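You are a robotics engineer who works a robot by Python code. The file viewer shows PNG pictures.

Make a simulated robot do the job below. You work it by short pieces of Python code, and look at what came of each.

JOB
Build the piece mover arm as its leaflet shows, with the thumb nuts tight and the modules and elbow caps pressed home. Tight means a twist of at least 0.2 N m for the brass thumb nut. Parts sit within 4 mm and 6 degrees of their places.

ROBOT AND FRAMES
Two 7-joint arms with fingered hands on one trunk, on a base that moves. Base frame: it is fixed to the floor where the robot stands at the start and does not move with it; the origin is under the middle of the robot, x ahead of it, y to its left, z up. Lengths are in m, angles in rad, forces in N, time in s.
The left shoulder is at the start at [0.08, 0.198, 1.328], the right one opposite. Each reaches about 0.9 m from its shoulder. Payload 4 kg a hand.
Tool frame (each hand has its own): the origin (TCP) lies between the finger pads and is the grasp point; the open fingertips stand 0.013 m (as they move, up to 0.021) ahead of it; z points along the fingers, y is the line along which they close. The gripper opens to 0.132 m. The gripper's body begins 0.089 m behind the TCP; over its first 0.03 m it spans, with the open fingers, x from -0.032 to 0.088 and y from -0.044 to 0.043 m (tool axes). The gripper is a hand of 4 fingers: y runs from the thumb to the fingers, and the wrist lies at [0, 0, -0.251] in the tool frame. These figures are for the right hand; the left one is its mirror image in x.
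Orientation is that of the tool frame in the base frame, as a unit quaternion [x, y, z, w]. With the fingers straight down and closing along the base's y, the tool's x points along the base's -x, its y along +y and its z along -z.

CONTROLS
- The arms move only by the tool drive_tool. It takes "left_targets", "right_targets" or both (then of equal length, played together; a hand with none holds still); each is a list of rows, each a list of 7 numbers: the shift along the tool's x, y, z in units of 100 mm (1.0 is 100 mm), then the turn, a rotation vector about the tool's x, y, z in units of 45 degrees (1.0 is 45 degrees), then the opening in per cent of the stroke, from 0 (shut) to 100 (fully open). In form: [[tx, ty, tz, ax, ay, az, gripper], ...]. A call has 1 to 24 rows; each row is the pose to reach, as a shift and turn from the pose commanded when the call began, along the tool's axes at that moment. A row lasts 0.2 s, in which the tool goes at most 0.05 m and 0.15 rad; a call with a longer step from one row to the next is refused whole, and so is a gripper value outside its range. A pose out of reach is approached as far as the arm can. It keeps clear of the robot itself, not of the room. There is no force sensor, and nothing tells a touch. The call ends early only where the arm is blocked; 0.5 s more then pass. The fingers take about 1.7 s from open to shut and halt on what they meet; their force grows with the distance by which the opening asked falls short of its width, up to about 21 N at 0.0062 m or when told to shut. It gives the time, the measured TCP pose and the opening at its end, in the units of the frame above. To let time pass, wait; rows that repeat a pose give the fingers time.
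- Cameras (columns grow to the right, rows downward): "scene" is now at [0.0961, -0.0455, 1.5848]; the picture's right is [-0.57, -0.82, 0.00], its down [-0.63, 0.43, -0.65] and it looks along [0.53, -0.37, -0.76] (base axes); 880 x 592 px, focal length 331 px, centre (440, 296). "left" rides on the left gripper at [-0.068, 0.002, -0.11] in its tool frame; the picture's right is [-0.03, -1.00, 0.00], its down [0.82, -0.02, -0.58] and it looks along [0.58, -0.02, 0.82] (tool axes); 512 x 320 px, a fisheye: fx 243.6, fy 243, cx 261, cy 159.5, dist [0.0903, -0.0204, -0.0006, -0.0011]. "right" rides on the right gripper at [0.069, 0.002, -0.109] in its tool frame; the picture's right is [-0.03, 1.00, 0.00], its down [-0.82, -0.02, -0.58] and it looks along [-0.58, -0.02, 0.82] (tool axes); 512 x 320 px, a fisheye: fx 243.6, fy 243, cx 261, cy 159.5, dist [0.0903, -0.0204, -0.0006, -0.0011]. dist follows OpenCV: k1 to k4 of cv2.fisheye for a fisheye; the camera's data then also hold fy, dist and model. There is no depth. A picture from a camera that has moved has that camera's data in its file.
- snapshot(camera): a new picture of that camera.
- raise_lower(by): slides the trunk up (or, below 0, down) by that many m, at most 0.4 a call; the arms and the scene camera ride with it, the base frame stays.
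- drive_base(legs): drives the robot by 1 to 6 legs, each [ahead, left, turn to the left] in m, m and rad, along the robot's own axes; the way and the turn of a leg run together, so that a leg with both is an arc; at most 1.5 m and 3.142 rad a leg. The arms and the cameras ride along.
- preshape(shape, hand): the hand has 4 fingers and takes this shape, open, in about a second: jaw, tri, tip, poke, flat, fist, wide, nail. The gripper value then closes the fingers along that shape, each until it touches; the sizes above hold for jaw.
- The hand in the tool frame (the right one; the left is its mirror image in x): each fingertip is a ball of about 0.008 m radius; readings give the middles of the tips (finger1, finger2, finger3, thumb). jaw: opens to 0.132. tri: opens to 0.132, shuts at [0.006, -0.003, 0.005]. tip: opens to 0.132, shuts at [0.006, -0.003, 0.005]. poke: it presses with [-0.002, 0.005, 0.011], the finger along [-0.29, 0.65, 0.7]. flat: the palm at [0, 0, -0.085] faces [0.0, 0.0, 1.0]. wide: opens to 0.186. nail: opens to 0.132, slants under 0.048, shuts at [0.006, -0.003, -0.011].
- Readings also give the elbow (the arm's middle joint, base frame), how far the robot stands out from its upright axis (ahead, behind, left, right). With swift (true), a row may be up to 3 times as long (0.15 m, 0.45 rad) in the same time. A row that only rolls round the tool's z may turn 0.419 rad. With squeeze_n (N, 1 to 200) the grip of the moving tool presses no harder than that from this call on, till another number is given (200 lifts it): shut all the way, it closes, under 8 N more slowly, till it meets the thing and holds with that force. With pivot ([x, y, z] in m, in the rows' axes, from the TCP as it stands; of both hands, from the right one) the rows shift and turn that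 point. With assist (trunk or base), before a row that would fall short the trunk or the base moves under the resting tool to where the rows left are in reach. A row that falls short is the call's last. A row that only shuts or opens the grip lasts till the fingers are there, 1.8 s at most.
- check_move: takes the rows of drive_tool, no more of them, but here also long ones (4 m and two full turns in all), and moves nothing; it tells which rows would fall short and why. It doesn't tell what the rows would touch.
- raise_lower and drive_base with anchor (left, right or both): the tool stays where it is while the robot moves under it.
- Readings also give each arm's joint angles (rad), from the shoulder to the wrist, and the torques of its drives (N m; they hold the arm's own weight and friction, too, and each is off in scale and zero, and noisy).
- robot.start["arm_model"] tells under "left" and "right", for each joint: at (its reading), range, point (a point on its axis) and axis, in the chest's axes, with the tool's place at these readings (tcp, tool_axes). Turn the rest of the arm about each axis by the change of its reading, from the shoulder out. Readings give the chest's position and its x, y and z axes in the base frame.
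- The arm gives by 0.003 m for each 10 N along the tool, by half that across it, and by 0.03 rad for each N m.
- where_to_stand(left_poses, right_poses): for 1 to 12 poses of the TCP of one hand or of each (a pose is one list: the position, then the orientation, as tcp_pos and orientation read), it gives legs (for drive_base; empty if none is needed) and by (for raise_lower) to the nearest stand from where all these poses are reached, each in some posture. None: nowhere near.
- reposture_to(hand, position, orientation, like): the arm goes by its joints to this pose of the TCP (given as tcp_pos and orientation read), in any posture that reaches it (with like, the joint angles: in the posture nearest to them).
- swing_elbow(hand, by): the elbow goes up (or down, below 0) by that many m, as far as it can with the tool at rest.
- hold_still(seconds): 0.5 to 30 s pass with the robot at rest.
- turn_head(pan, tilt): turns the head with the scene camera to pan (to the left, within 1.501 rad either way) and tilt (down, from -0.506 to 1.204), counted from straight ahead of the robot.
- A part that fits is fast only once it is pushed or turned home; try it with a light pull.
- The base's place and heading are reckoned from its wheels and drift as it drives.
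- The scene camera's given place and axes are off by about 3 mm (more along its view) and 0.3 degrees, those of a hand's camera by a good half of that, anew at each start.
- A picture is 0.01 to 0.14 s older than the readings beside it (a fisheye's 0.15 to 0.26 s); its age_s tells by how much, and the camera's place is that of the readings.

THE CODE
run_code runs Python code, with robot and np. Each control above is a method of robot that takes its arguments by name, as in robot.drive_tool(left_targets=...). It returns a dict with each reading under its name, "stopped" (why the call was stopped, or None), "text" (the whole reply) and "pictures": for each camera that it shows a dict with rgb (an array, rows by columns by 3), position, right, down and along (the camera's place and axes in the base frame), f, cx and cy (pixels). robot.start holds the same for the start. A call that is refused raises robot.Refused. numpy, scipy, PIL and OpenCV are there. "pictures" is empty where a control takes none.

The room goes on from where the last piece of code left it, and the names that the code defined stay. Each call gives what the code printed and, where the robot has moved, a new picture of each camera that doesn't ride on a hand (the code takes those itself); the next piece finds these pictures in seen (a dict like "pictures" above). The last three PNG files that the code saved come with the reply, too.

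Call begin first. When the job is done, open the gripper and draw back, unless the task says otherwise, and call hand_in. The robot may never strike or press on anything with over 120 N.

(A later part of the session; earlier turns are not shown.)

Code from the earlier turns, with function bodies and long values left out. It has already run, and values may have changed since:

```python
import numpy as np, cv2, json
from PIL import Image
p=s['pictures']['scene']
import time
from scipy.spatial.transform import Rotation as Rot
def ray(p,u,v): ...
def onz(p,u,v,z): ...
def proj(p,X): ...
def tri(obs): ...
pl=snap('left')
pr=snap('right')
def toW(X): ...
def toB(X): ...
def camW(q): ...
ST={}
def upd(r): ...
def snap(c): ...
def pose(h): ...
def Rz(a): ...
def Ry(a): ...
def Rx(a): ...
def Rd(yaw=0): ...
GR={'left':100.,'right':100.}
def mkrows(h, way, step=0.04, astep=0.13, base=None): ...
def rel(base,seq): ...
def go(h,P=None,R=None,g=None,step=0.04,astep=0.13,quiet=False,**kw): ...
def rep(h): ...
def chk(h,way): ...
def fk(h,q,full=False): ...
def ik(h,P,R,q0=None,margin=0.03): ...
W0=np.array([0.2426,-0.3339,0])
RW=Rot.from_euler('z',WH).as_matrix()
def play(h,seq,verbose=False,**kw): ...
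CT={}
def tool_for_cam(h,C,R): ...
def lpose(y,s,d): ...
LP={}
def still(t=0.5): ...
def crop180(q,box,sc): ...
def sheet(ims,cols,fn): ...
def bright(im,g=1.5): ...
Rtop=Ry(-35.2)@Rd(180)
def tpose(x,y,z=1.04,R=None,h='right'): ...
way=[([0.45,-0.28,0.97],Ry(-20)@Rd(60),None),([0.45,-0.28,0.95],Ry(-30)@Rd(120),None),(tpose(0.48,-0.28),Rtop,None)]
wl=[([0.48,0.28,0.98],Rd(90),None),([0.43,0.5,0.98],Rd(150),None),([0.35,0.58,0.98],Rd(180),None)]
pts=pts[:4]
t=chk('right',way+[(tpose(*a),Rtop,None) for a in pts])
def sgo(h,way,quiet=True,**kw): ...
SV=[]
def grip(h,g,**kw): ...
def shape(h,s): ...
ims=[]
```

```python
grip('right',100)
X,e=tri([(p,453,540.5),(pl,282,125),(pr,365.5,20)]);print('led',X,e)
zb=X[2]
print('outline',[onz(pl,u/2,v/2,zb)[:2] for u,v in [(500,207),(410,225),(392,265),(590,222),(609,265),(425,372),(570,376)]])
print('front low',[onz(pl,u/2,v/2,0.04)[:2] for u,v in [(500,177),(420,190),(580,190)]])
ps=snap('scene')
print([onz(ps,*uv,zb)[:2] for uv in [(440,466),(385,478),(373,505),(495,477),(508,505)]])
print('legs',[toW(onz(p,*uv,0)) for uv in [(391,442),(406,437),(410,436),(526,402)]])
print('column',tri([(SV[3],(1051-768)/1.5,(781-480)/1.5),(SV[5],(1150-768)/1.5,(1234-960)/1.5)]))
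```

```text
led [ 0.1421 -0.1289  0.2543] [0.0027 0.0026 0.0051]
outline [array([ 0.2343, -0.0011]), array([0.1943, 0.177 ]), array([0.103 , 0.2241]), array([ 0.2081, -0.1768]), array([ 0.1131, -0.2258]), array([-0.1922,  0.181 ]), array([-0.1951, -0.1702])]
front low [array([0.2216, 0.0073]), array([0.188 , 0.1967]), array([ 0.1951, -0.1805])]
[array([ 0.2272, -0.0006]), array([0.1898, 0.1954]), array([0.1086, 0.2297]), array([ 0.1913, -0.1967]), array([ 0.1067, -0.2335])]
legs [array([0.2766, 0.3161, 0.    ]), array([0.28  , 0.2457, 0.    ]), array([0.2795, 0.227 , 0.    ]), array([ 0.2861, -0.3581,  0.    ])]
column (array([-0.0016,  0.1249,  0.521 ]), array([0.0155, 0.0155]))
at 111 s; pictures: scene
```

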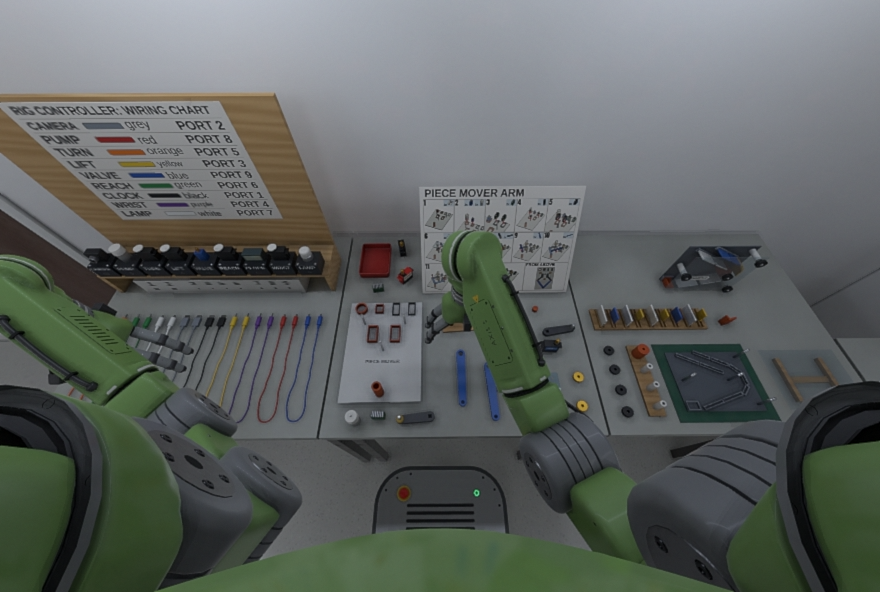

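```python
r=upd(robot.drive_base(legs=[[0,0.17,0]]));print(r['stopped'],r['robot x, y, heading'],r['stands out'])
still(1)
x,y,WH=ST['robot x, y, heading'];Wold=(W0.copy(),RW.copy())
print(toW([x,y,0]),WH)
W0=np.array([x,y,0]);RW=Rot.from_euler('z',WH).as_matrix()
CMD={h:pose(h) for h in('left','right')}
ps=snap('scene')
Image.fromarray(ps['rgb']).crop((380,220,700,450)).resize((1600,1150),Image.BICUBIC).save('a.png')
```

```text
None [0.3012, -0.1743, -0.331] [0.519, 0.275, 0.666, 0.297]
[0.003  0.1698 0.    ] -0.331
at 114 s; pictures: scene, a.png
```

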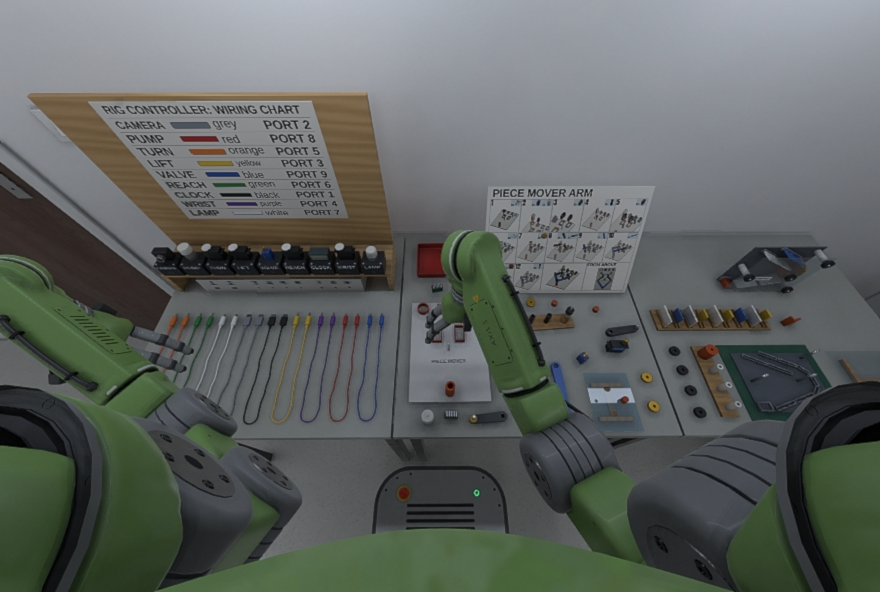

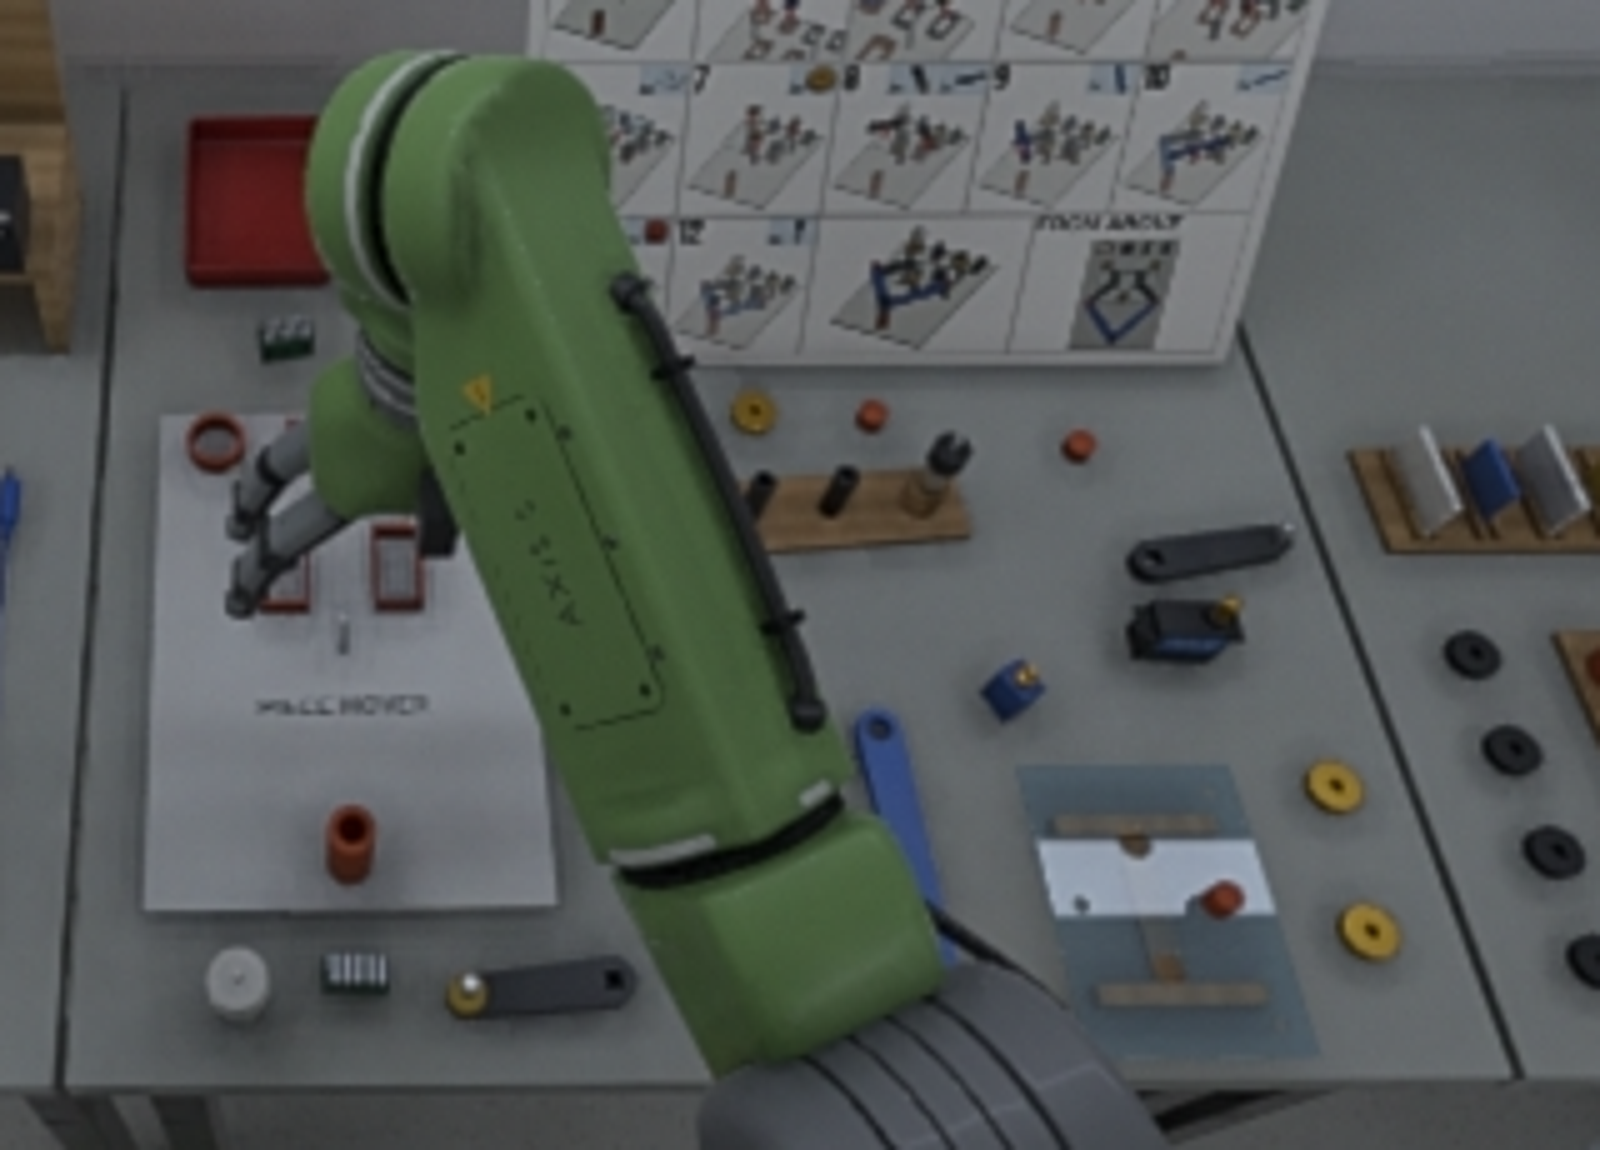

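```python
def vpose(T,yaw,tilt=0,dist=0.2,h='right',ang=28):
    # tool pose looking at T; tilt>0 makes the camera look more from above
    R=Rd(yaw)@Ry(tilt if h=='right' else -tilt)
    sx=-1 if h=='right' else 1
    d=R@np.array([sx*np.sin(np.radians(ang)),0,np.cos(np.radians(ang))])
    return tool_for_cam(h,np.array(T)-d*dist,R),R
print(vpose([0.5,0,0.8],180,30))
CV=[]
T=[0.51,-0.01,0.80]
for yaw,tilt,dist in [(180,30,0.22),(180,0,0.215),(150,15,0.22),(120,0,0.215),(90,25,0.22),(90,-15,0.24),(45,0,0.215),(0,0,0.215),(0,-20,0.25),(-40,0,0.215),(-80,0,0.215),(-80,-20,0.25)]:
    P,R=vpose(T,yaw,tilt,dist)
    if P[2]<0.875: P[2]=0.875
    if sgo('right',[(P,R,None)],quiet=False):
        still();CV.append(snap('right'))
sheet([bright(Image.fromarray(q['rgb']),1.2) for q in CV],3,'a.png')
```

```text
(array([0.4882, 0.003 , 0.8703]), array([[ 0.866, -0.   ,  0.5  ],
       [-0.   , -1.   , -0.   ],
       [ 0.5  ,  0.   , -0.866]]))
right P [ 0.4978 -0.0061  0.8897] err mm [ 0.4  0.9 -0.6] rot deg [-0.21  0.12  0.08] w 0.1312 q [-0.578, -0.302, 0.724, 1.452, 2.337, 1.719, -1.545]
right P [ 0.5422 -0.0067  0.8804] err mm [0.3 0.3 0.3] rot deg [-0.11 -0.02  0.21] w 0.1312 q [-0.394, 0.246, 0.681, 0.817, 2.384, 2.164, -1.936]
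right P [ 0.5219 -0.0129  0.8914] err mm [0.7 0.2 0.9] rot deg [ 0.13 -0.28 -0.25] w 0.1312 q [-0.515, 0.017, 0.721, 1.117, 2.187, 2.117, -1.304]
right P [ 0.5305 -0.0361  0.8811] err mm [2. 0. 1.] rot deg [ 0.12  0.32 -0.07] w 0.1312 q [-0.346, 0.18, 0.632, 1.0, 2.32, 2.279, -1.002]
right P [ 0.5133 -0.0058  0.8925] err mm [ 0.3 -0.4  1.4] rot deg [-0.2  -0.28  0.18] w 0.1312 q [-0.606, 0.405, 0.525, 0.747, 1.808, 2.456, -0.433]
right P [ 0.5136 -0.0785  0.8878] err mm [0.6 0.1 0.5] rot deg [-0.15 -0.17  0.07] w 0.1312 q [-0.131, 0.049, 0.599, 1.239, 2.546, 2.33, -0.656]
right P [ 0.4899 -0.0352  0.8788] err mm [ 0.4 -0.5 -1.3] rot deg [-0.32  0.07 -0.02] w 0.1312 q [-0.382, 0.093, 0.545, 1.255, 2.21, 2.426, 0.237]
right P [ 0.477  -0.0139  0.8805] err mm [-1.  -1.   0.4] rot deg [ 0.02 -0.11 -0.04] w 0.1312 q [-0.436, 0.131, 0.435, 1.358, 2.176, 2.478, 1.04]
right P [ 0.4263 -0.0132  0.8881] err mm [-0.3 -0.2  0.4] rot deg [-0.11  0.14  0.25] w 0.1312 q [-0.616, -0.204, 0.384, 1.826, 2.21, 2.126, 1.395]
right P [0.4843 0.0076 0.8797] err mm [ 0.7 -0.7 -0.4] rot deg [-0.23  0.04  0.14] w 0.1312 q [-0.476, 0.232, 0.318, 1.363, 2.178, 2.468, 1.778]
right P [0.5013 0.02   0.8806] err mm [-0.2 -0.9  0.5] rot deg [-0.1   0.06  0.04] w 0.1312 q [-0.48, 0.358, 0.199, 1.339, 2.206, 2.435, 2.51]
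right P [0.4934 0.0702 0.8881] err mm [ 0.8 -1.5  0.4] rot deg [-0.22  0.13  0.2 ] w 0.1312 q [-0.726, 0.581, 0.138, 1.026, 1.861, 2.475, 2.641]
at 138 s; pictures: scene, a.png
```

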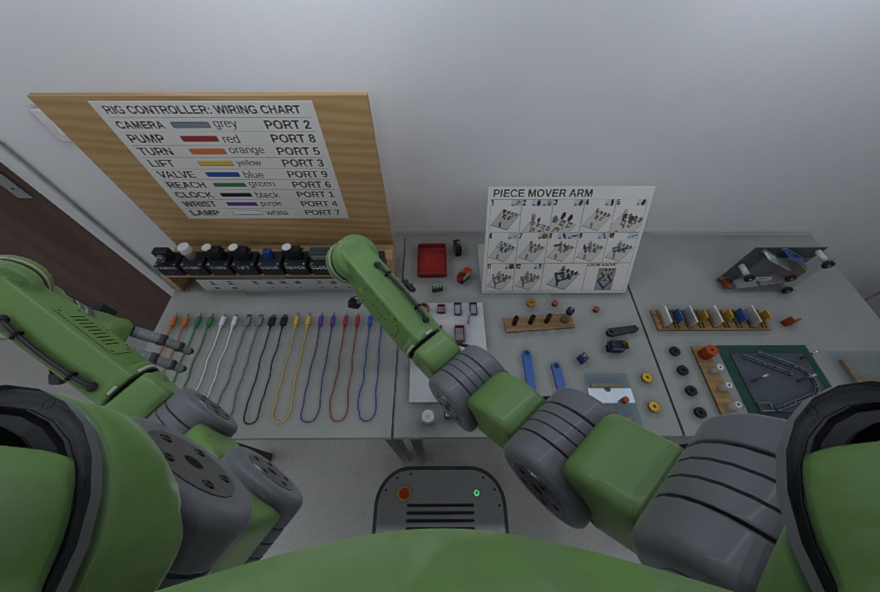

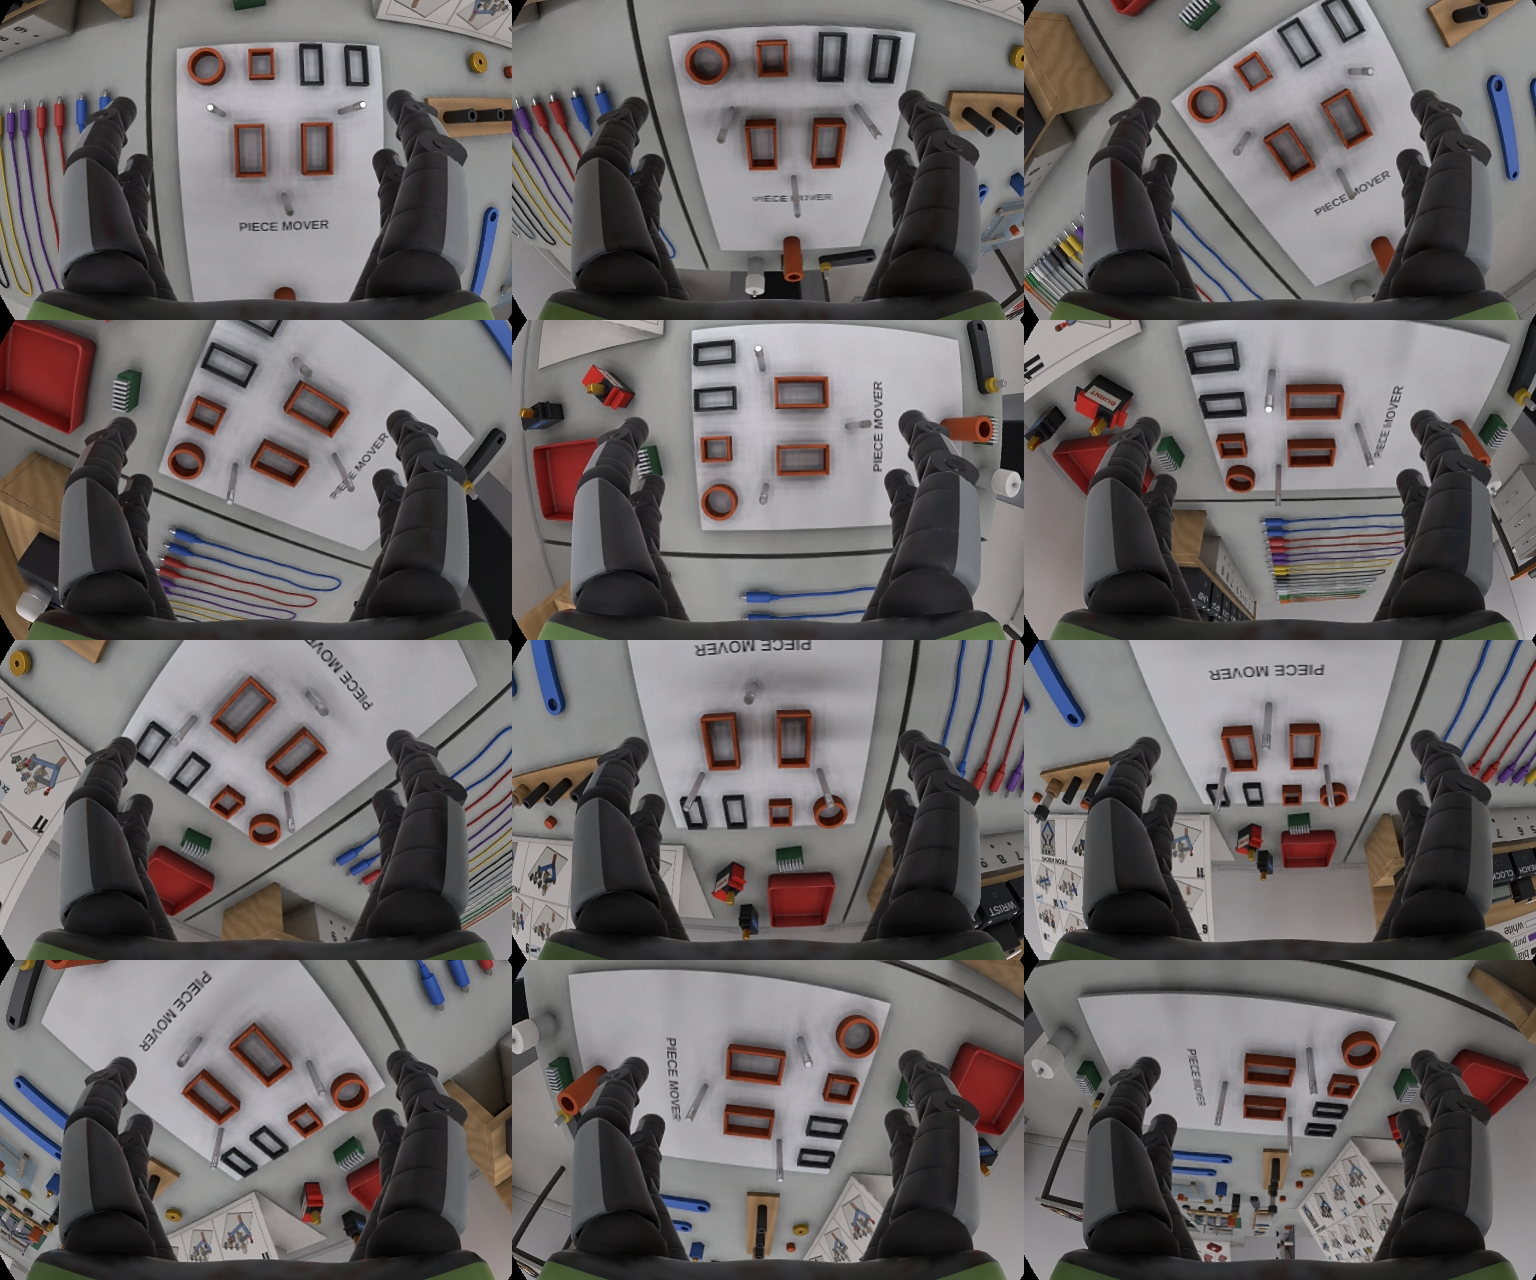

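```python
def ortho(q,c,z,half,res,grid=0.01,gain=1.3,marks=()):
    hx,hy=(half,half) if np.isscalar(half) else half
    nx=int(2*hx*res);ny=int(2*hy*res)
    X=c[0]+hx-(np.arange(nx)+.5)/res;Y=c[1]+hy-(np.arange(ny)+.5)/res
    XX,YY=np.meshgrid(X,Y,indexing='ij')
    uv=proj(q,np.stack([XX.ravel(),YY.ravel(),np.full(XX.size,z)],1)).astype(np.float32).reshape(nx,ny,2)
    im=cv2.remap(q['rgb'],uv[...,0],uv[...,1],cv2.INTER_CUBIC)
    im=np.clip(im*gain,0,255).astype(np.uint8)
    if grid:
        ov=im.copy()
        for x in np.arange(np.ceil((c[0]-hx)/grid),(c[0]+hx)/grid)*grid:
            r_=int(round((c[0]+hx-x)*res-.5));cv2.line(ov,(0,r_),(ny,r_),(0,255,255),1);cv2.putText(im,'%d'%round(x*1000),(2,r_-2),0,0.4,(255,255,0),1);cv2.putText(ov,'%d'%round(x*1000),(2,r_-2),0,0.4,(255,255,0),1)
        for y in np.arange(np.ceil((c[1]-hy)/grid),(c[1]+hy)/grid)*grid:
            c_=int(round((c[1]+hy-y)*res-.5));cv2.line(ov,(c_,0),(c_,nx),(0,255,255),1);cv2.putText(im,'%d'%round(y*1000),(c_+2,12),0,0.4,(255,255,0),1);cv2.putText(ov,'%d'%round(y*1000),(c_+2,12),0,0.4,(255,255,0),1)
        im=cv2.addWeighted(im,0.7,ov,0.3,0)
    for m in marks:
        cv2.drawMarker(im,(int(round((c[1]+hy-m[1])*res-.5)),int(round((c[0]+hx-m[0])*res-.5))),(255,0,255),cv2.MARKER_CROSS,12,1)
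    return Image.fromarray(im)
def sh(k,u,v): return (CV[k],u-512*(k%3),v-320*(k//3))
print('plate TL',tri([sh(0,177,44),sh(1,669,34),sh(4,701,530),sh(10,890,1002)]))
print('plate TR',tri([sh(0,382,45),sh(1,918,33),sh(4,691,331),sh(5,1179,326)]))
print('ring',tri([sh(0,207,66),sh(1,706,64),sh(4,719,502),sh(10,860,1037),sh(9,351,1092)]))
print('studL',tri([sh(0,210,107),sh(1,722,139),sh(4,763,501),sh(10,808,1064)]))
print('studR',tri([sh(0,363,104),sh(1,878,134),sh(4,758,349),sh(5,1269,409)]))
print('studF',tri([sh(0,290,212),sh(1,797,214),sh(4,867,424),sh(7,750,699)]))
print('post',tri([sh(1,794,276),sh(4,985,428),sh(10,569,1102)]))
sheet([ortho(CV[0],(0.51,-0.02),0.80,(0.09,0.105),3600),ortho(CV[4],(0.51,-0.02),0.80,(0.09,0.105),3600)],2,'a.png')
```

```text
plate TL (array([0.5974, 0.0786, 0.7797]), array([0.0052, 0.0016, 0.0027, 0.0025]))
plate TR (array([ 0.5951, -0.1313,  0.7871]), array([0.0031, 0.0024, 0.0008, 0.0043]))
ring (array([0.5712, 0.0451, 0.7918]), array([0.0017, 0.002 , 0.0036, 0.002 , 0.0025]))
studL (array([0.5246, 0.0301, 0.8373]), array([0.002 , 0.0003, 0.0022, 0.0005]))
studR (array([ 0.5252, -0.085 ,  0.8406]), array([0.0019, 0.0029, 0.0024, 0.0031]))
studF (array([ 0.4417, -0.028 ,  0.8354]), array([0.0016, 0.0007, 0.0027, 0.0028]))
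post (array([ 0.3196, -0.0312,  0.8348]), array([0.0018, 0.0025, 0.002 ]))
at 138 s; pictures: a.png
```

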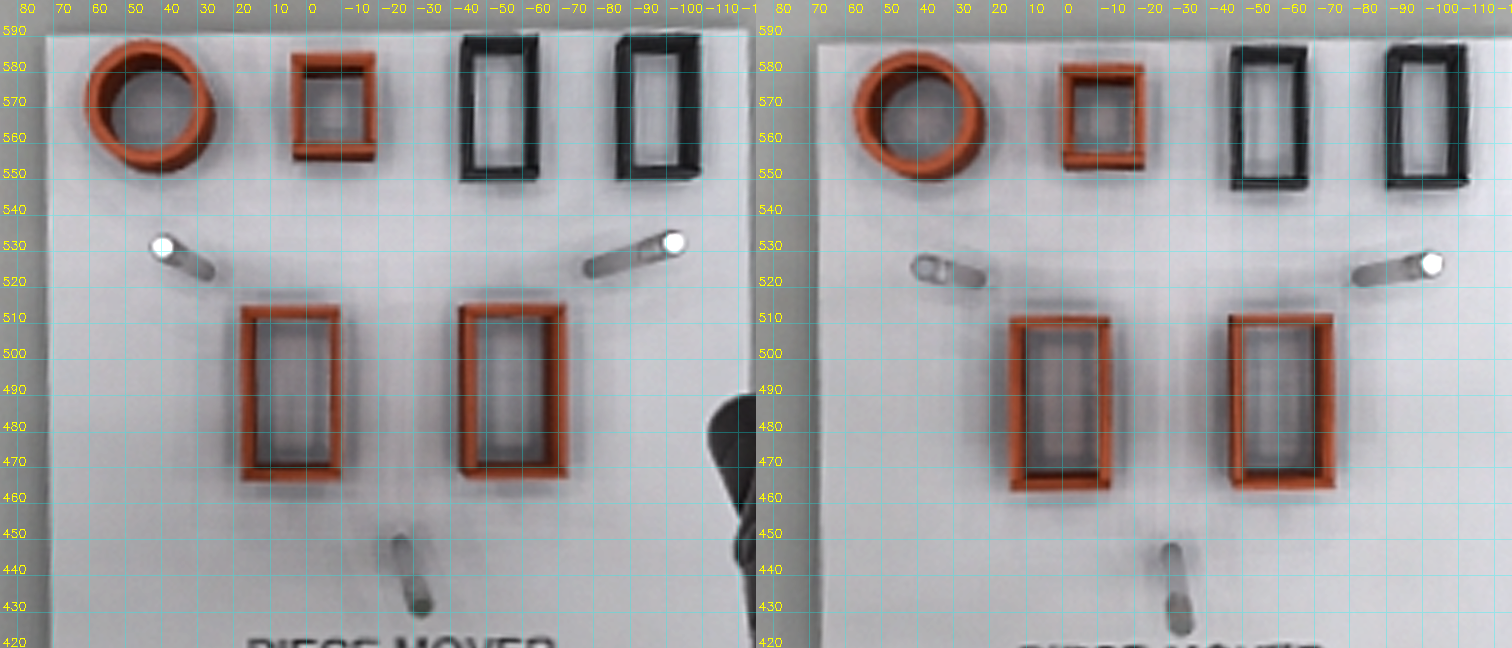

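```python
A=[];B=[]
for q in CV+SV+[v[0] for v in LP.values()]:
    P,R=q['tcp'];Rc=np.stack([q['right'],q['down'],q['along']],1)
    A.append(R.T@(q['position']-P)*1000);B.append(Rot.from_matrix(R.T@Rc))
A=np.array(A);print(A[:12]);print(A.mean(0),A.std(0))
Bm=Rot.concatenate(B).mean();D=np.degrees([(b*Bm.inv()).as_rotvec() for b in B]);print(D[:12],D.std(0))
r=robot.snapshot(camera='right');print(r['pictures']['right']['position'].tolist(),r['pictures']['right']['right'].tolist(),r['right_tcp_pos'],r['right_orientation'],r.get('taken'))
```

```text
[[  68.7201    2.7834 -111.1343]
 [  68.7295    1.6051 -110.5747]
 [  68.794     1.2285 -109.6552]
 [  67.7016    2.096  -109.994 ]
 [  68.7998    0.8954 -109.7761]
 [  68.7019    3.023  -109.667 ]
 [  67.686     2.4971 -111.3164]
 [  68.2879    3.7538 -110.604 ]
 [  68.6712    2.2236 -109.5518]
 [  68.8619    2.6772 -109.7627]
 [  69.5363    3.0781 -110.4098]
 [  69.9349    2.7459 -109.4644]]
[  68.4855    2.3824 -109.9369] [0.757  0.8502 0.8452]
[[-0.0012  0.2717  0.0034]
 [-0.0584  0.0705  0.0339]
 [ 0.0662 -0.0336  0.0647]
 [ 0.0305  0.087   0.0462]
 [-0.0405  0.0016  0.0103]
 [-0.0846 -0.1245  0.1885]
 [-0.0863  0.1663  0.0242]
 [ 0.0082  0.0299 -0.1094]
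 [-0.0469 -0.0644  0.2097]
 [-0.0955  0.0142 -0.0568]
 [ 0.0911 -0.0003 -0.1373]
 [-0.0256 -0.0312 -0.1274]] [0.0816 0.0948 0.0896]
Traceback (most recent call last):
  File "code21", line 8, in <module>
    r=robot.snapshot(camera='right');print(r['pictures']['right']['position'].tolist(),r['pictures']['right']['right'].tolist(),r['right_tcp_pos'],r['right_orientation'],r.get('taken'))
                                                                                                                                ~^^^^^^^^^^^^^^^^^
KeyError: 'right_tcp_pos'
at 138 s; pictures: none, as the robot has not moved
```

```python
from scipy.ndimage import map_coordinates, gaussian_filter
HE={'right':np.zeros(6),'left':np.zeros(6),'scene':np.zeros(6)}  # mm, mrad in camera axes
def corr(q,he=None,d=None):
    he=HE[q['cam']] if he is None else he
    if d is not None: he=he+d
    Rc=np.stack([q['right'],q['down'],q['along']],1)
    U,_,Vt=np.linalg.svd(Rc);Rc=U@Vt
    o=dict(q);o['position']=q['position']+Rc@he[:3]*1e-3
    R2=Rc@Rot.from_rotvec(he[3:]*1e-3).as_matrix()
    o['right'],o['down'],o['along']=R2.T
    return o
def prism(poly,z0,z1,c=(0,0,0),R=np.eye(3),smooth=False):
    poly=np.array(poly,float);n=len(poly)
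    V=np.r_[np.c_[poly,np.full(n,z0)],np.c_[poly,np.full(n,z1)]]@R.T+np.array(c)
    return dict(V=V,n=n,smooth=smooth)
def rect(a,b): return [(a/2,-b/2),(a/2,b/2),(-a/2,b/2),(-a/2,-b/2)]
def circ(r,n=36): t=np.arange(n)*2*np.pi/n;return np.c_[r*np.cos(t),r*np.sin(t)]
def box(x,y,z0,z1,a,b,yaw=0): return prism(rect(a,b),z0,z1,(x,y,0),Rz(yaw))
def cyl(x,y,z0,z1,r,n=36): return prism(circ(r,n),z0,z1,(x,y,0),smooth=True)
def edges(S,C,mode):
    # returns list of (i,j,ref) ; ref = index of an interior-side direction
    V,n=S['V'],S['n'];cen=V.mean(0);up=V[n]-V[0];up=up/np.linalg.norm(up)
    e=np.roll(V[:n],-1,0)-V[:n];N=np.cross(e,up);f=np.einsum('ij,ij->i',N,C-V[:n])>0
    ft=(C-V[n])@up>0;fb=(C-V[0])@up<0;out=[]
    for i in range(n):
        j=(i+1)%n
        if 'T' in mode or ('t' in mode and f[i]!=ft) or ('f' in mode and f[i] and ft): out.append((n+i,n+j))
        if 'B' in mode or ('b' in mode and f[i]!=fb) or ('k' in mode and not f[i]): out.append((i,j))
        if 's' in mode and f[i]!=f[j]: out.append((j,n+j))
    return out
def featimg(q,name):
    F=q.setdefault('_F',{})
    if name not in F:
        a=q['rgb'].astype(np.float32);r,g,b=a[...,0],a[...,1],a[...,2]
        f={'dark':-(r+g+b)/3,'light':(r+g+b)/3,'nb':-b,'nr':-r,'orange':r-(g+b)/2,'blue':b-r,'yellow':(r+g)/2-b,'green':g-(r+b)/2}.get(name)
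        F[name]=gaussian_filter(f,0.5) if f is not None else None
    return F[name]
def measure(q,S,rng,ds=1.5):
    # S has feat, mode, thr
    C=q['position'];V=S['V'];E=edges(S,C,S.get('mode','tbs'))
    if not E: return None
    uvV=proj(q,V);I=[];J=[];Tt=[]
    for i,j in E:
        L=np.linalg.norm(uvV[i]-uvV[j])
        if S['smooth'] and abs(i-j)!=S['n']: ts=[0.5]
        else:
            m=1.8/max(L,1e-6)
            if m>=0.5: continue
            ts=np.linspace(m,1-m,max(1,min(30,int(L/ds))))
        for t in ts: I.append(i);J.append(j);Tt.append(t)
    if not I: return None
    I=np.array(I);J=np.array(J);Tt=np.array(Tt)[:,None]
    X=V[I]*(1-Tt)+V[J]*Tt;uv=proj(q,X);tg=proj(q,X+(V[J]-V[I])*1e-3)-uv;tg/=np.linalg.norm(tg,axis=1)[:,None]+1e-12
    nr=np.c_[tg[:,1],-tg[:,0]];n=S['n']
    ct=proj(q,[V[n:].mean(0),V[:n].mean(0),V.mean(0)])
    ref=np.where(((I>=n)&(J>=n))[:,None],ct[0],np.where(((I<n)&(J<n))[:,None],ct[1],ct[2]))
    nr*=np.sign(np.einsum('ij,ij->i',nr,uv-ref))[:,None]
    s=np.arange(-rng-1,rng+1.01,0.25);pts=uv[:,None,:]+s[None,:,None]*nr[:,None,:]-PXO
    def samp(F): return map_coordinates(F,[pts[...,1],pts[...,0]],order=1,mode='nearest')
    if S['feat']=='any':
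        pr_=np.stack([samp(featimg(q,k)) for k in('nb','nr','light')]);G=np.sqrt(((pr_[...,:-8]-pr_[...,8:])**2).mean(0));G=G
        G4=np.sqrt(((pr_[...,2:-6]-pr_[...,6:-2])**2).mean(0))
    else:
        pr_=samp(featimg(q,S['feat']))*S.get('sign',1);G=pr_[:,:-8]-pr_[:,8:];G4=pr_[:,2:-6]-pr_[:,6:-2]
    Gs=(G+G4*1.5)/2;sc=s[4:-4]
    k=np.argmax(Gs*np.exp(-0.5*(sc/(1.5*rng))**2),1)
    ar=np.arange(len(k))
    for _ in range(3):
        k=np.clip(k,1,len(sc)-2);k=k+(Gs[ar,k+1]>Gs[ar,k])*1-(Gs[ar,k-1]>Gs[ar,k])*1
    ok=(k>0)&(k<len(sc)-1);k=np.clip(k,1,len(sc)-2)
    a,b,c=Gs[ar,k-1],Gs[ar,k],Gs[ar,k+1];off=sc[k]+0.25*np.clip(0.5*(a-c)/np.minimum(a-2*b+c,-1e-6),-1,1)
    H,Wd=q['rgb'].shape[:2]
    ok&=(b>S.get('thr',20))&(uv[:,0]>3)&(uv[:,0]<Wd-4)&(uv[:,1]>3)&(uv[:,1]<H-4)
    if q.get('mask') is not None:
        ok&=~q['mask'][np.clip(uv[:,1].round().astype(int),0,H-1),np.clip(uv[:,0].round().astype(int),0,Wd-1)]
    if 'keep' in S: ok&=S['keep'](X,q)
    return dict(I=I[ok],J=J[ok],T=Tt[ok],n=nr[ok],m=(uv+off[:,None]*nr)[ok],all=uv)
PXO=0.5
def occl(q,shapes,k,M):
    # drop samples hidden by (or next to) other solid shapes
    keep=np.ones(len(M['m']),bool)
    for j,S in enumerate(shapes):
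        if j==k or not S.get('solid',False) or S.get('grp',j)==shapes[k].get('grp',k): continue
        h=cv2.convexHull(proj(q,S['V']).astype(np.float32))
        keep&=np.array([cv2.pointPolygonTest(h,(float(u),float(v)),True)<-1.5 for u,v in M['m']],bool)
    for key in('I','J','T','n','m'): M[key]=M[key][keep]
    return M
def fit(model,par,free,views,rngs=(5,3,2,1.5),he=False,dv=None,prior=None,verbose=True):
    par=dict(par);nv=len(views);cam=views[0]['cam'];h0=HE[cam].copy();D=np.zeros((nv,6));prior=prior or {}
    p0=dict(par)
    for rng in rngs:
        shapes=model(par);Ms=[]
        for vi,q in enumerate(views):
            qc=corr(q,h0 if q['cam']==cam else None,D[vi]);qc['_F']=q.setdefault('_F',{});L=[]
            for k,S in enumerate(shapes):
                if 'feat' not in S: continue
                M=measure(qc,S,rng)
                if M is not None and len(M['I']):
                    M=occl(qc,shapes,k,M)
                    if len(M['I']): L.append((k,M))
            Ms.append(L)
        nf=len(free)
        def unpack(x):
            pp=dict(par);pp.update(zip(free,x[:nf]));i=nf;h=h0;DD=D
            if he: h=x[i:i+6];i+=6
            if dv is not None: DD=x[i:].reshape(nv,6)
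            return pp,h,DD
        def resv(shp,vi,h,d):
            if not Ms[vi]: return np.zeros(0)
            qc=corr(views[vi],h if views[vi]['cam']==cam else None,d)
            X=np.concatenate([shp[k]['V'][M['I']]*(1-M['T'])+shp[k]['V'][M['J']]*M['T'] for k,M in Ms[vi]])
            m=np.concatenate([M['m'] for k,M in Ms[vi]]);n=np.concatenate([M['n'] for k,M in Ms[vi]])
            return np.einsum('ij,ij->i',proj(qc,X)-m,n)
        x=np.r_[[par[k] for k in free],h0 if he else [],D.ravel() if dv is not None else []]
        for it in range(4):
            pp,h,DD=unpack(x);shp=model(pp);rs=[resv(shp,vi,h,DD[vi]) for vi in range(nv)];r0=np.concatenate(rs);off=np.r_[0,np.cumsum([len(a) for a in rs])]
            J=np.zeros((len(r0),len(x)))
            for i,kf in enumerate(free):
                p2=dict(pp);p2[kf]+=0.01;s2=model(p2);J[:,i]=(np.concatenate([resv(s2,vi,h,DD[vi]) for vi in range(nv)])-r0)/0.01
            if he or dv is not None:
                for vi in range(nv):
                    for a in range(6):
                        d=DD[vi].copy();d[a]+=0.01;g=(resv(shp,vi,h,d)-rs[vi])/0.01
                        if he: J[off[vi]:off[vi+1],nf+a]=g
                        if dv is not None: J[off[vi]:off[vi+1],nf+6*he+6*vi+a]=g
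            sc=max(0.3,rng/5);w=1/(1+(r0/sc)**2)/0.8**2 if it>0 or rng<3 else 1/(1+(r0/rng)**2)
            Hh=J.T@(J*w[:,None]);g=J.T@(w*r0);pw=np.zeros(len(x));pm=x.copy()
            for i,kf in enumerate(free):
                if kf in prior: pw[i]=1/prior[kf]**2;pm[i]=p0[kf]
                else: pw[i]=1/30**2
            if he: pw[nf:nf+6]=1/np.array([3,3,3,5,5,5.])**2;pm[nf:nf+6]=0
            if dv is not None: pw[nf+6*he:]=np.tile(1/np.array([dv[0]]*3+[dv[1]]*3)**2,nv);pm[nf+6*he:]=0
            Hh+=np.diag(pw);g+=pw*(x-pm);x=x-np.linalg.solve(Hh,g)
        par,h0,D=unpack(x)
    sd=np.sqrt(np.diag(np.linalg.inv(Hh)))
    if verbose:
        print('n',[len(a) for a in rs],'mad %.2f'%(np.median(np.abs(r0))*1.48),' '.join('%s=%.2f(%.2f)'%(k,par[k],s_) for k,s_ in zip(free,sd)))
    FITINFO.update(he=h0,D=D,sd=sd,Ms=Ms,rs=rs)
    return par
FITINFO={}
def overlay(q,shapes,d=None,he=None,sc=6,pad=14,Ms=None,gain=1.3,boxpx=None,size=None):
    qc=corr(q,he,d);uv=np.concatenate([proj(qc,S['V']) for S in shapes])
    H,Wd=q['rgb'].shape[:2]
    if boxpx is None:
        lo=np.maximum(uv.min(0)-pad,0).astype(int);hi=np.minimum(uv.max(0)+pad,[Wd,H]).astype(int)
    else: lo=np.array(boxpx[:2]);hi=np.array(boxpx[2:])
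    if size: sc=min(size[0]/(hi[0]-lo[0]),size[1]/(hi[1]-lo[1]))
    im=cv2.resize(np.clip(q['rgb'][lo[1]:hi[1],lo[0]:hi[0]]*gain,0,255).astype(np.uint8),None,fx=sc,fy=sc,interpolation=cv2.INTER_CUBIC)
    for S in shapes:
        u=(proj(qc,S['V'])-lo+0.5-PXO)*sc-0.5
        for i,j in edges(S,qc['position'],S.get('draw',S.get('mode','tbsf'))):
            cv2.line(im,tuple((u[i]*16).round().astype(int).tolist()),tuple((u[j]*16).round().astype(int).tolist()),S.get('col',(0,255,255)),1,cv2.LINE_AA,4)
    if Ms:
        for k,M in Ms:
            for m in ((M['m']-lo+0.5-PXO)*sc-0.5): cv2.circle(im,(int(round(m[0])),int(round(m[1]))),1,(255,0,255),-1)
    return Image.fromarray(im)
def mm(S,**kw): S['V']=S['V']*1e-3;S.update(kw);return S
def pxy(p,u,v):
    a=np.radians(p['yaw']);return p['x']+u*np.cos(a)-v*np.sin(a),p['y']+u*np.sin(a)+v*np.cos(a)
def plate_model(p):
    z=p['z'];L=[]
    L.append(mm(cyl(*pxy(p,p['ru'],p['rv']),z,z+p['rh'],p['rr']),feat='nb',thr=35,solid=True))
    L.append(mm(box(*pxy(p,p['ru'],p['vv']),z,z+p['vh'],p['va'],p['vb'],p['yaw']),feat='nb',thr=35,solid=True))
    for k in('m1','m2'): L.append(mm(box(*pxy(p,p['ru'],p[k]),z,z+p['mh'],p['ma'],p['mb'],p['yaw']),feat='nb',thr=35,solid=True))
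    for sg in(1,-1): L.append(mm(box(*pxy(p,0,sg*p['sv']),z,z+p['sh'],p['sa'],p['sb'],p['yaw']),feat='nb',thr=35,solid=True))
    return L
PL=dict(x=489.5,y=-27.,yaw=0.5,z=785.,ru=81,rv=70,rh=10,rr=17,vv=21,vh=10,va=27,vb=24,m1=-27,m2=-72,mh=6,ma=41,mb=21,sv=31,sh=12,sa=50,sb=29)
fm=(np.array(CV[0]['rgb']).mean(2)<0)
st_=np.stack([q['rgb'].astype(np.float32).mean(2) for q in CV+SV]);MASKOPEN=cv2.dilate(cv2.morphologyEx((st_.std(0)<14).astype(np.uint8),cv2.MORPH_OPEN,np.ones((5,5),np.uint8)),np.ones((9,9),np.uint8))>0
for q in CV: q['mask']=MASKOPEN
t0=time.time()
PL=fit(plate_model,PL,['x','y','yaw','z'],CV,rngs=(7,5),he=True,dv=(1,2));HE['right']=FITINFO['he']
PL=fit(plate_model,PL,list(PL),CV,rngs=(4,3,2,1.5),he=True,dv=(0.6,1.2));HE['right']=FITINFO['he']
print(time.time()-t0,FITINFO['he'],FITINFO['sd'][len(PL):len(PL)+6]);print(FITINFO['D'].round(2))
sheet([overlay(CV[i],plate_model(PL),FITINFO['D'][i],size=(760,560),Ms=FITINFO['Ms'][i]) for i in(0,3,7,10)],2,'a.png')
```

```text
n [467, 447, 424, 415, 443, 489, 451, 411, 378, 427, 458, 396] mad 0.79 x=488.19(0.34) y=-26.72(0.32) yaw=-0.39(0.19) z=789.74(1.20)
n [468, 451, 427, 415, 443, 499, 453, 417, 381, 437, 464, 402] mad 0.15 x=489.01(0.29) y=-26.18(0.26) yaw=0.39(0.17) z=789.69(0.77) ru=79.00(0.78) rv=68.88(0.69) rh=13.99(0.24) rr=16.64(0.17) vv=18.21(0.19) vh=11.69(0.19) va=27.02(0.29) vb=22.96(0.25) m1=-28.33(0.29) m2=-72.90(0.72) mh=7.79(0.16) ma=38.98(0.39) mb=20.80(0.22) sv=30.39(0.30) sh=13.83(0.18) sa=47.25(0.47) sb=27.02(0.27)
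4.209917306900024 [-0.6708  2.1236  3.0062 -1.1547 -1.1702  1.46  ] [0.4015 0.5971 2.2893 0.9264 1.9046 2.4575]
[[ 0.08 -0.71 -0.04  0.68 -0.11  0.03]
 [ 0.3   0.61  0.19 -0.74  0.21  0.13]
 [ 0.54 -0.61  0.41  0.51  0.24  0.8 ]
 [ 0.5   0.01 -0.14 -0.14  0.26  0.24]
 [ 0.2   0.75 -0.4  -0.21  0.1  -0.53]
 [-0.57  0.12  0.02 -0.02  0.31 -1.03]
 [-0.17  0.09  0.29 -0.3  -0.34  0.41]
 [-0.34  0.57  0.65 -0.34 -0.11  0.06]
 [ 0.36 -0.14  0.09  0.25  0.65 -0.28]
 [-0.54 -0.46 -0.42  0.42 -0.48 -0.2 ]
 [-0.15 -0.25  0.25  0.15 -0.45  0.59]
 [-0.23  0.11 -0.77 -0.34 -0.35 -0.14]]
at 138 s; pictures: a.png
```

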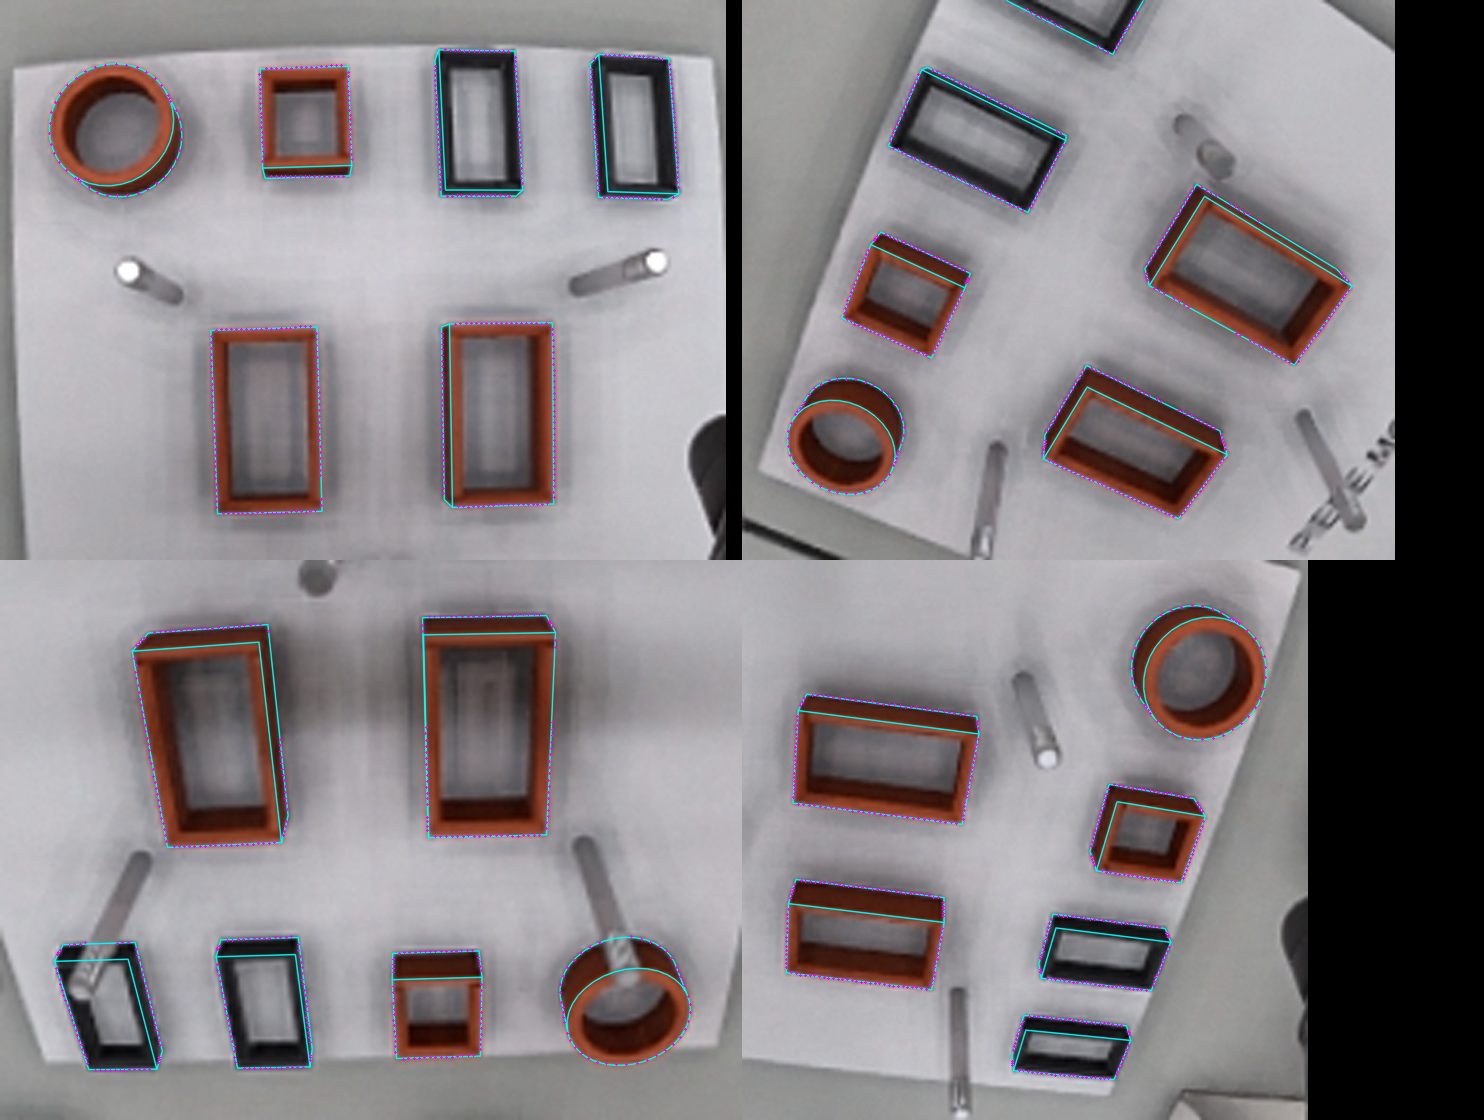

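```python
CT['right']=(A.mean(0)*1e-3,Bm.as_matrix())
def fuse(q):
    if q.get('fused'): return q
    P,R=q['tcp'];t,Rc0=CT[q['cam']]
    Rc=np.stack([q['right'],q['down'],q['along']],1)
    q['position']=(q['position']+P+R@t)/2
    Rm=Rot.from_matrix(np.stack([Rc,R@Rc0])).mean().as_matrix()
    q['right'],q['down'],q['along']=Rm.T;q['fused']=True
    q['tcpf']=(q['position']-Rm@Rc0.T@t,Rm@Rc0.T)
    return q
for q in CV: fuse(q)
def look(h='right',wait=0.5):
    if wait: still(wait)
    q=fuse(snap(h));q['cmd']=(CMD[h][0].copy(),CMD[h][1].copy());q['w']=ST[h+'_grip_width'];q['tips']=np.array(ST[h+'_fingertips'])*1000
    if q['w']>0.125: q['mask']=MASKOPEN
    return q
CV2=[]
for P,R in [([0.45,0.0,0.90],Rd(-40)),([0.40,-0.03,0.97],Rd(0)),([0.30,0.0,0.90],Rd(0)),([0.57,-0.03,0.885],Rd(0)),([0.66,-0.03,0.90],Ry(-15)@Rd(0)),([0.60,-0.03,0.885],Rd(90)),([0.45,-0.12,0.89],Rd(90)),([0.45,0.04,0.95],Rd(90)),([0.32,-0.02,0.885],Rd(90)),([0.30,0.0,0.885],Rd(135)),([0.33,0.0,0.885],Rd(180)),([0.44,-0.03,0.885],Rd(180)),([0.55,-0.03,0.98],Rd(180)),([0.68,-0.03,0.92],Ry(-30)@Rd(180))]:
    if sgo('right',[(P,R,None)]): CV2.append(look())
print(len(CV2))
sheet([bright(Image.fromarray(q['rgb']),1.2) for q in CV2],3,'a.png')
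```

```text
14
at 168 s; pictures: scene, a.png
```

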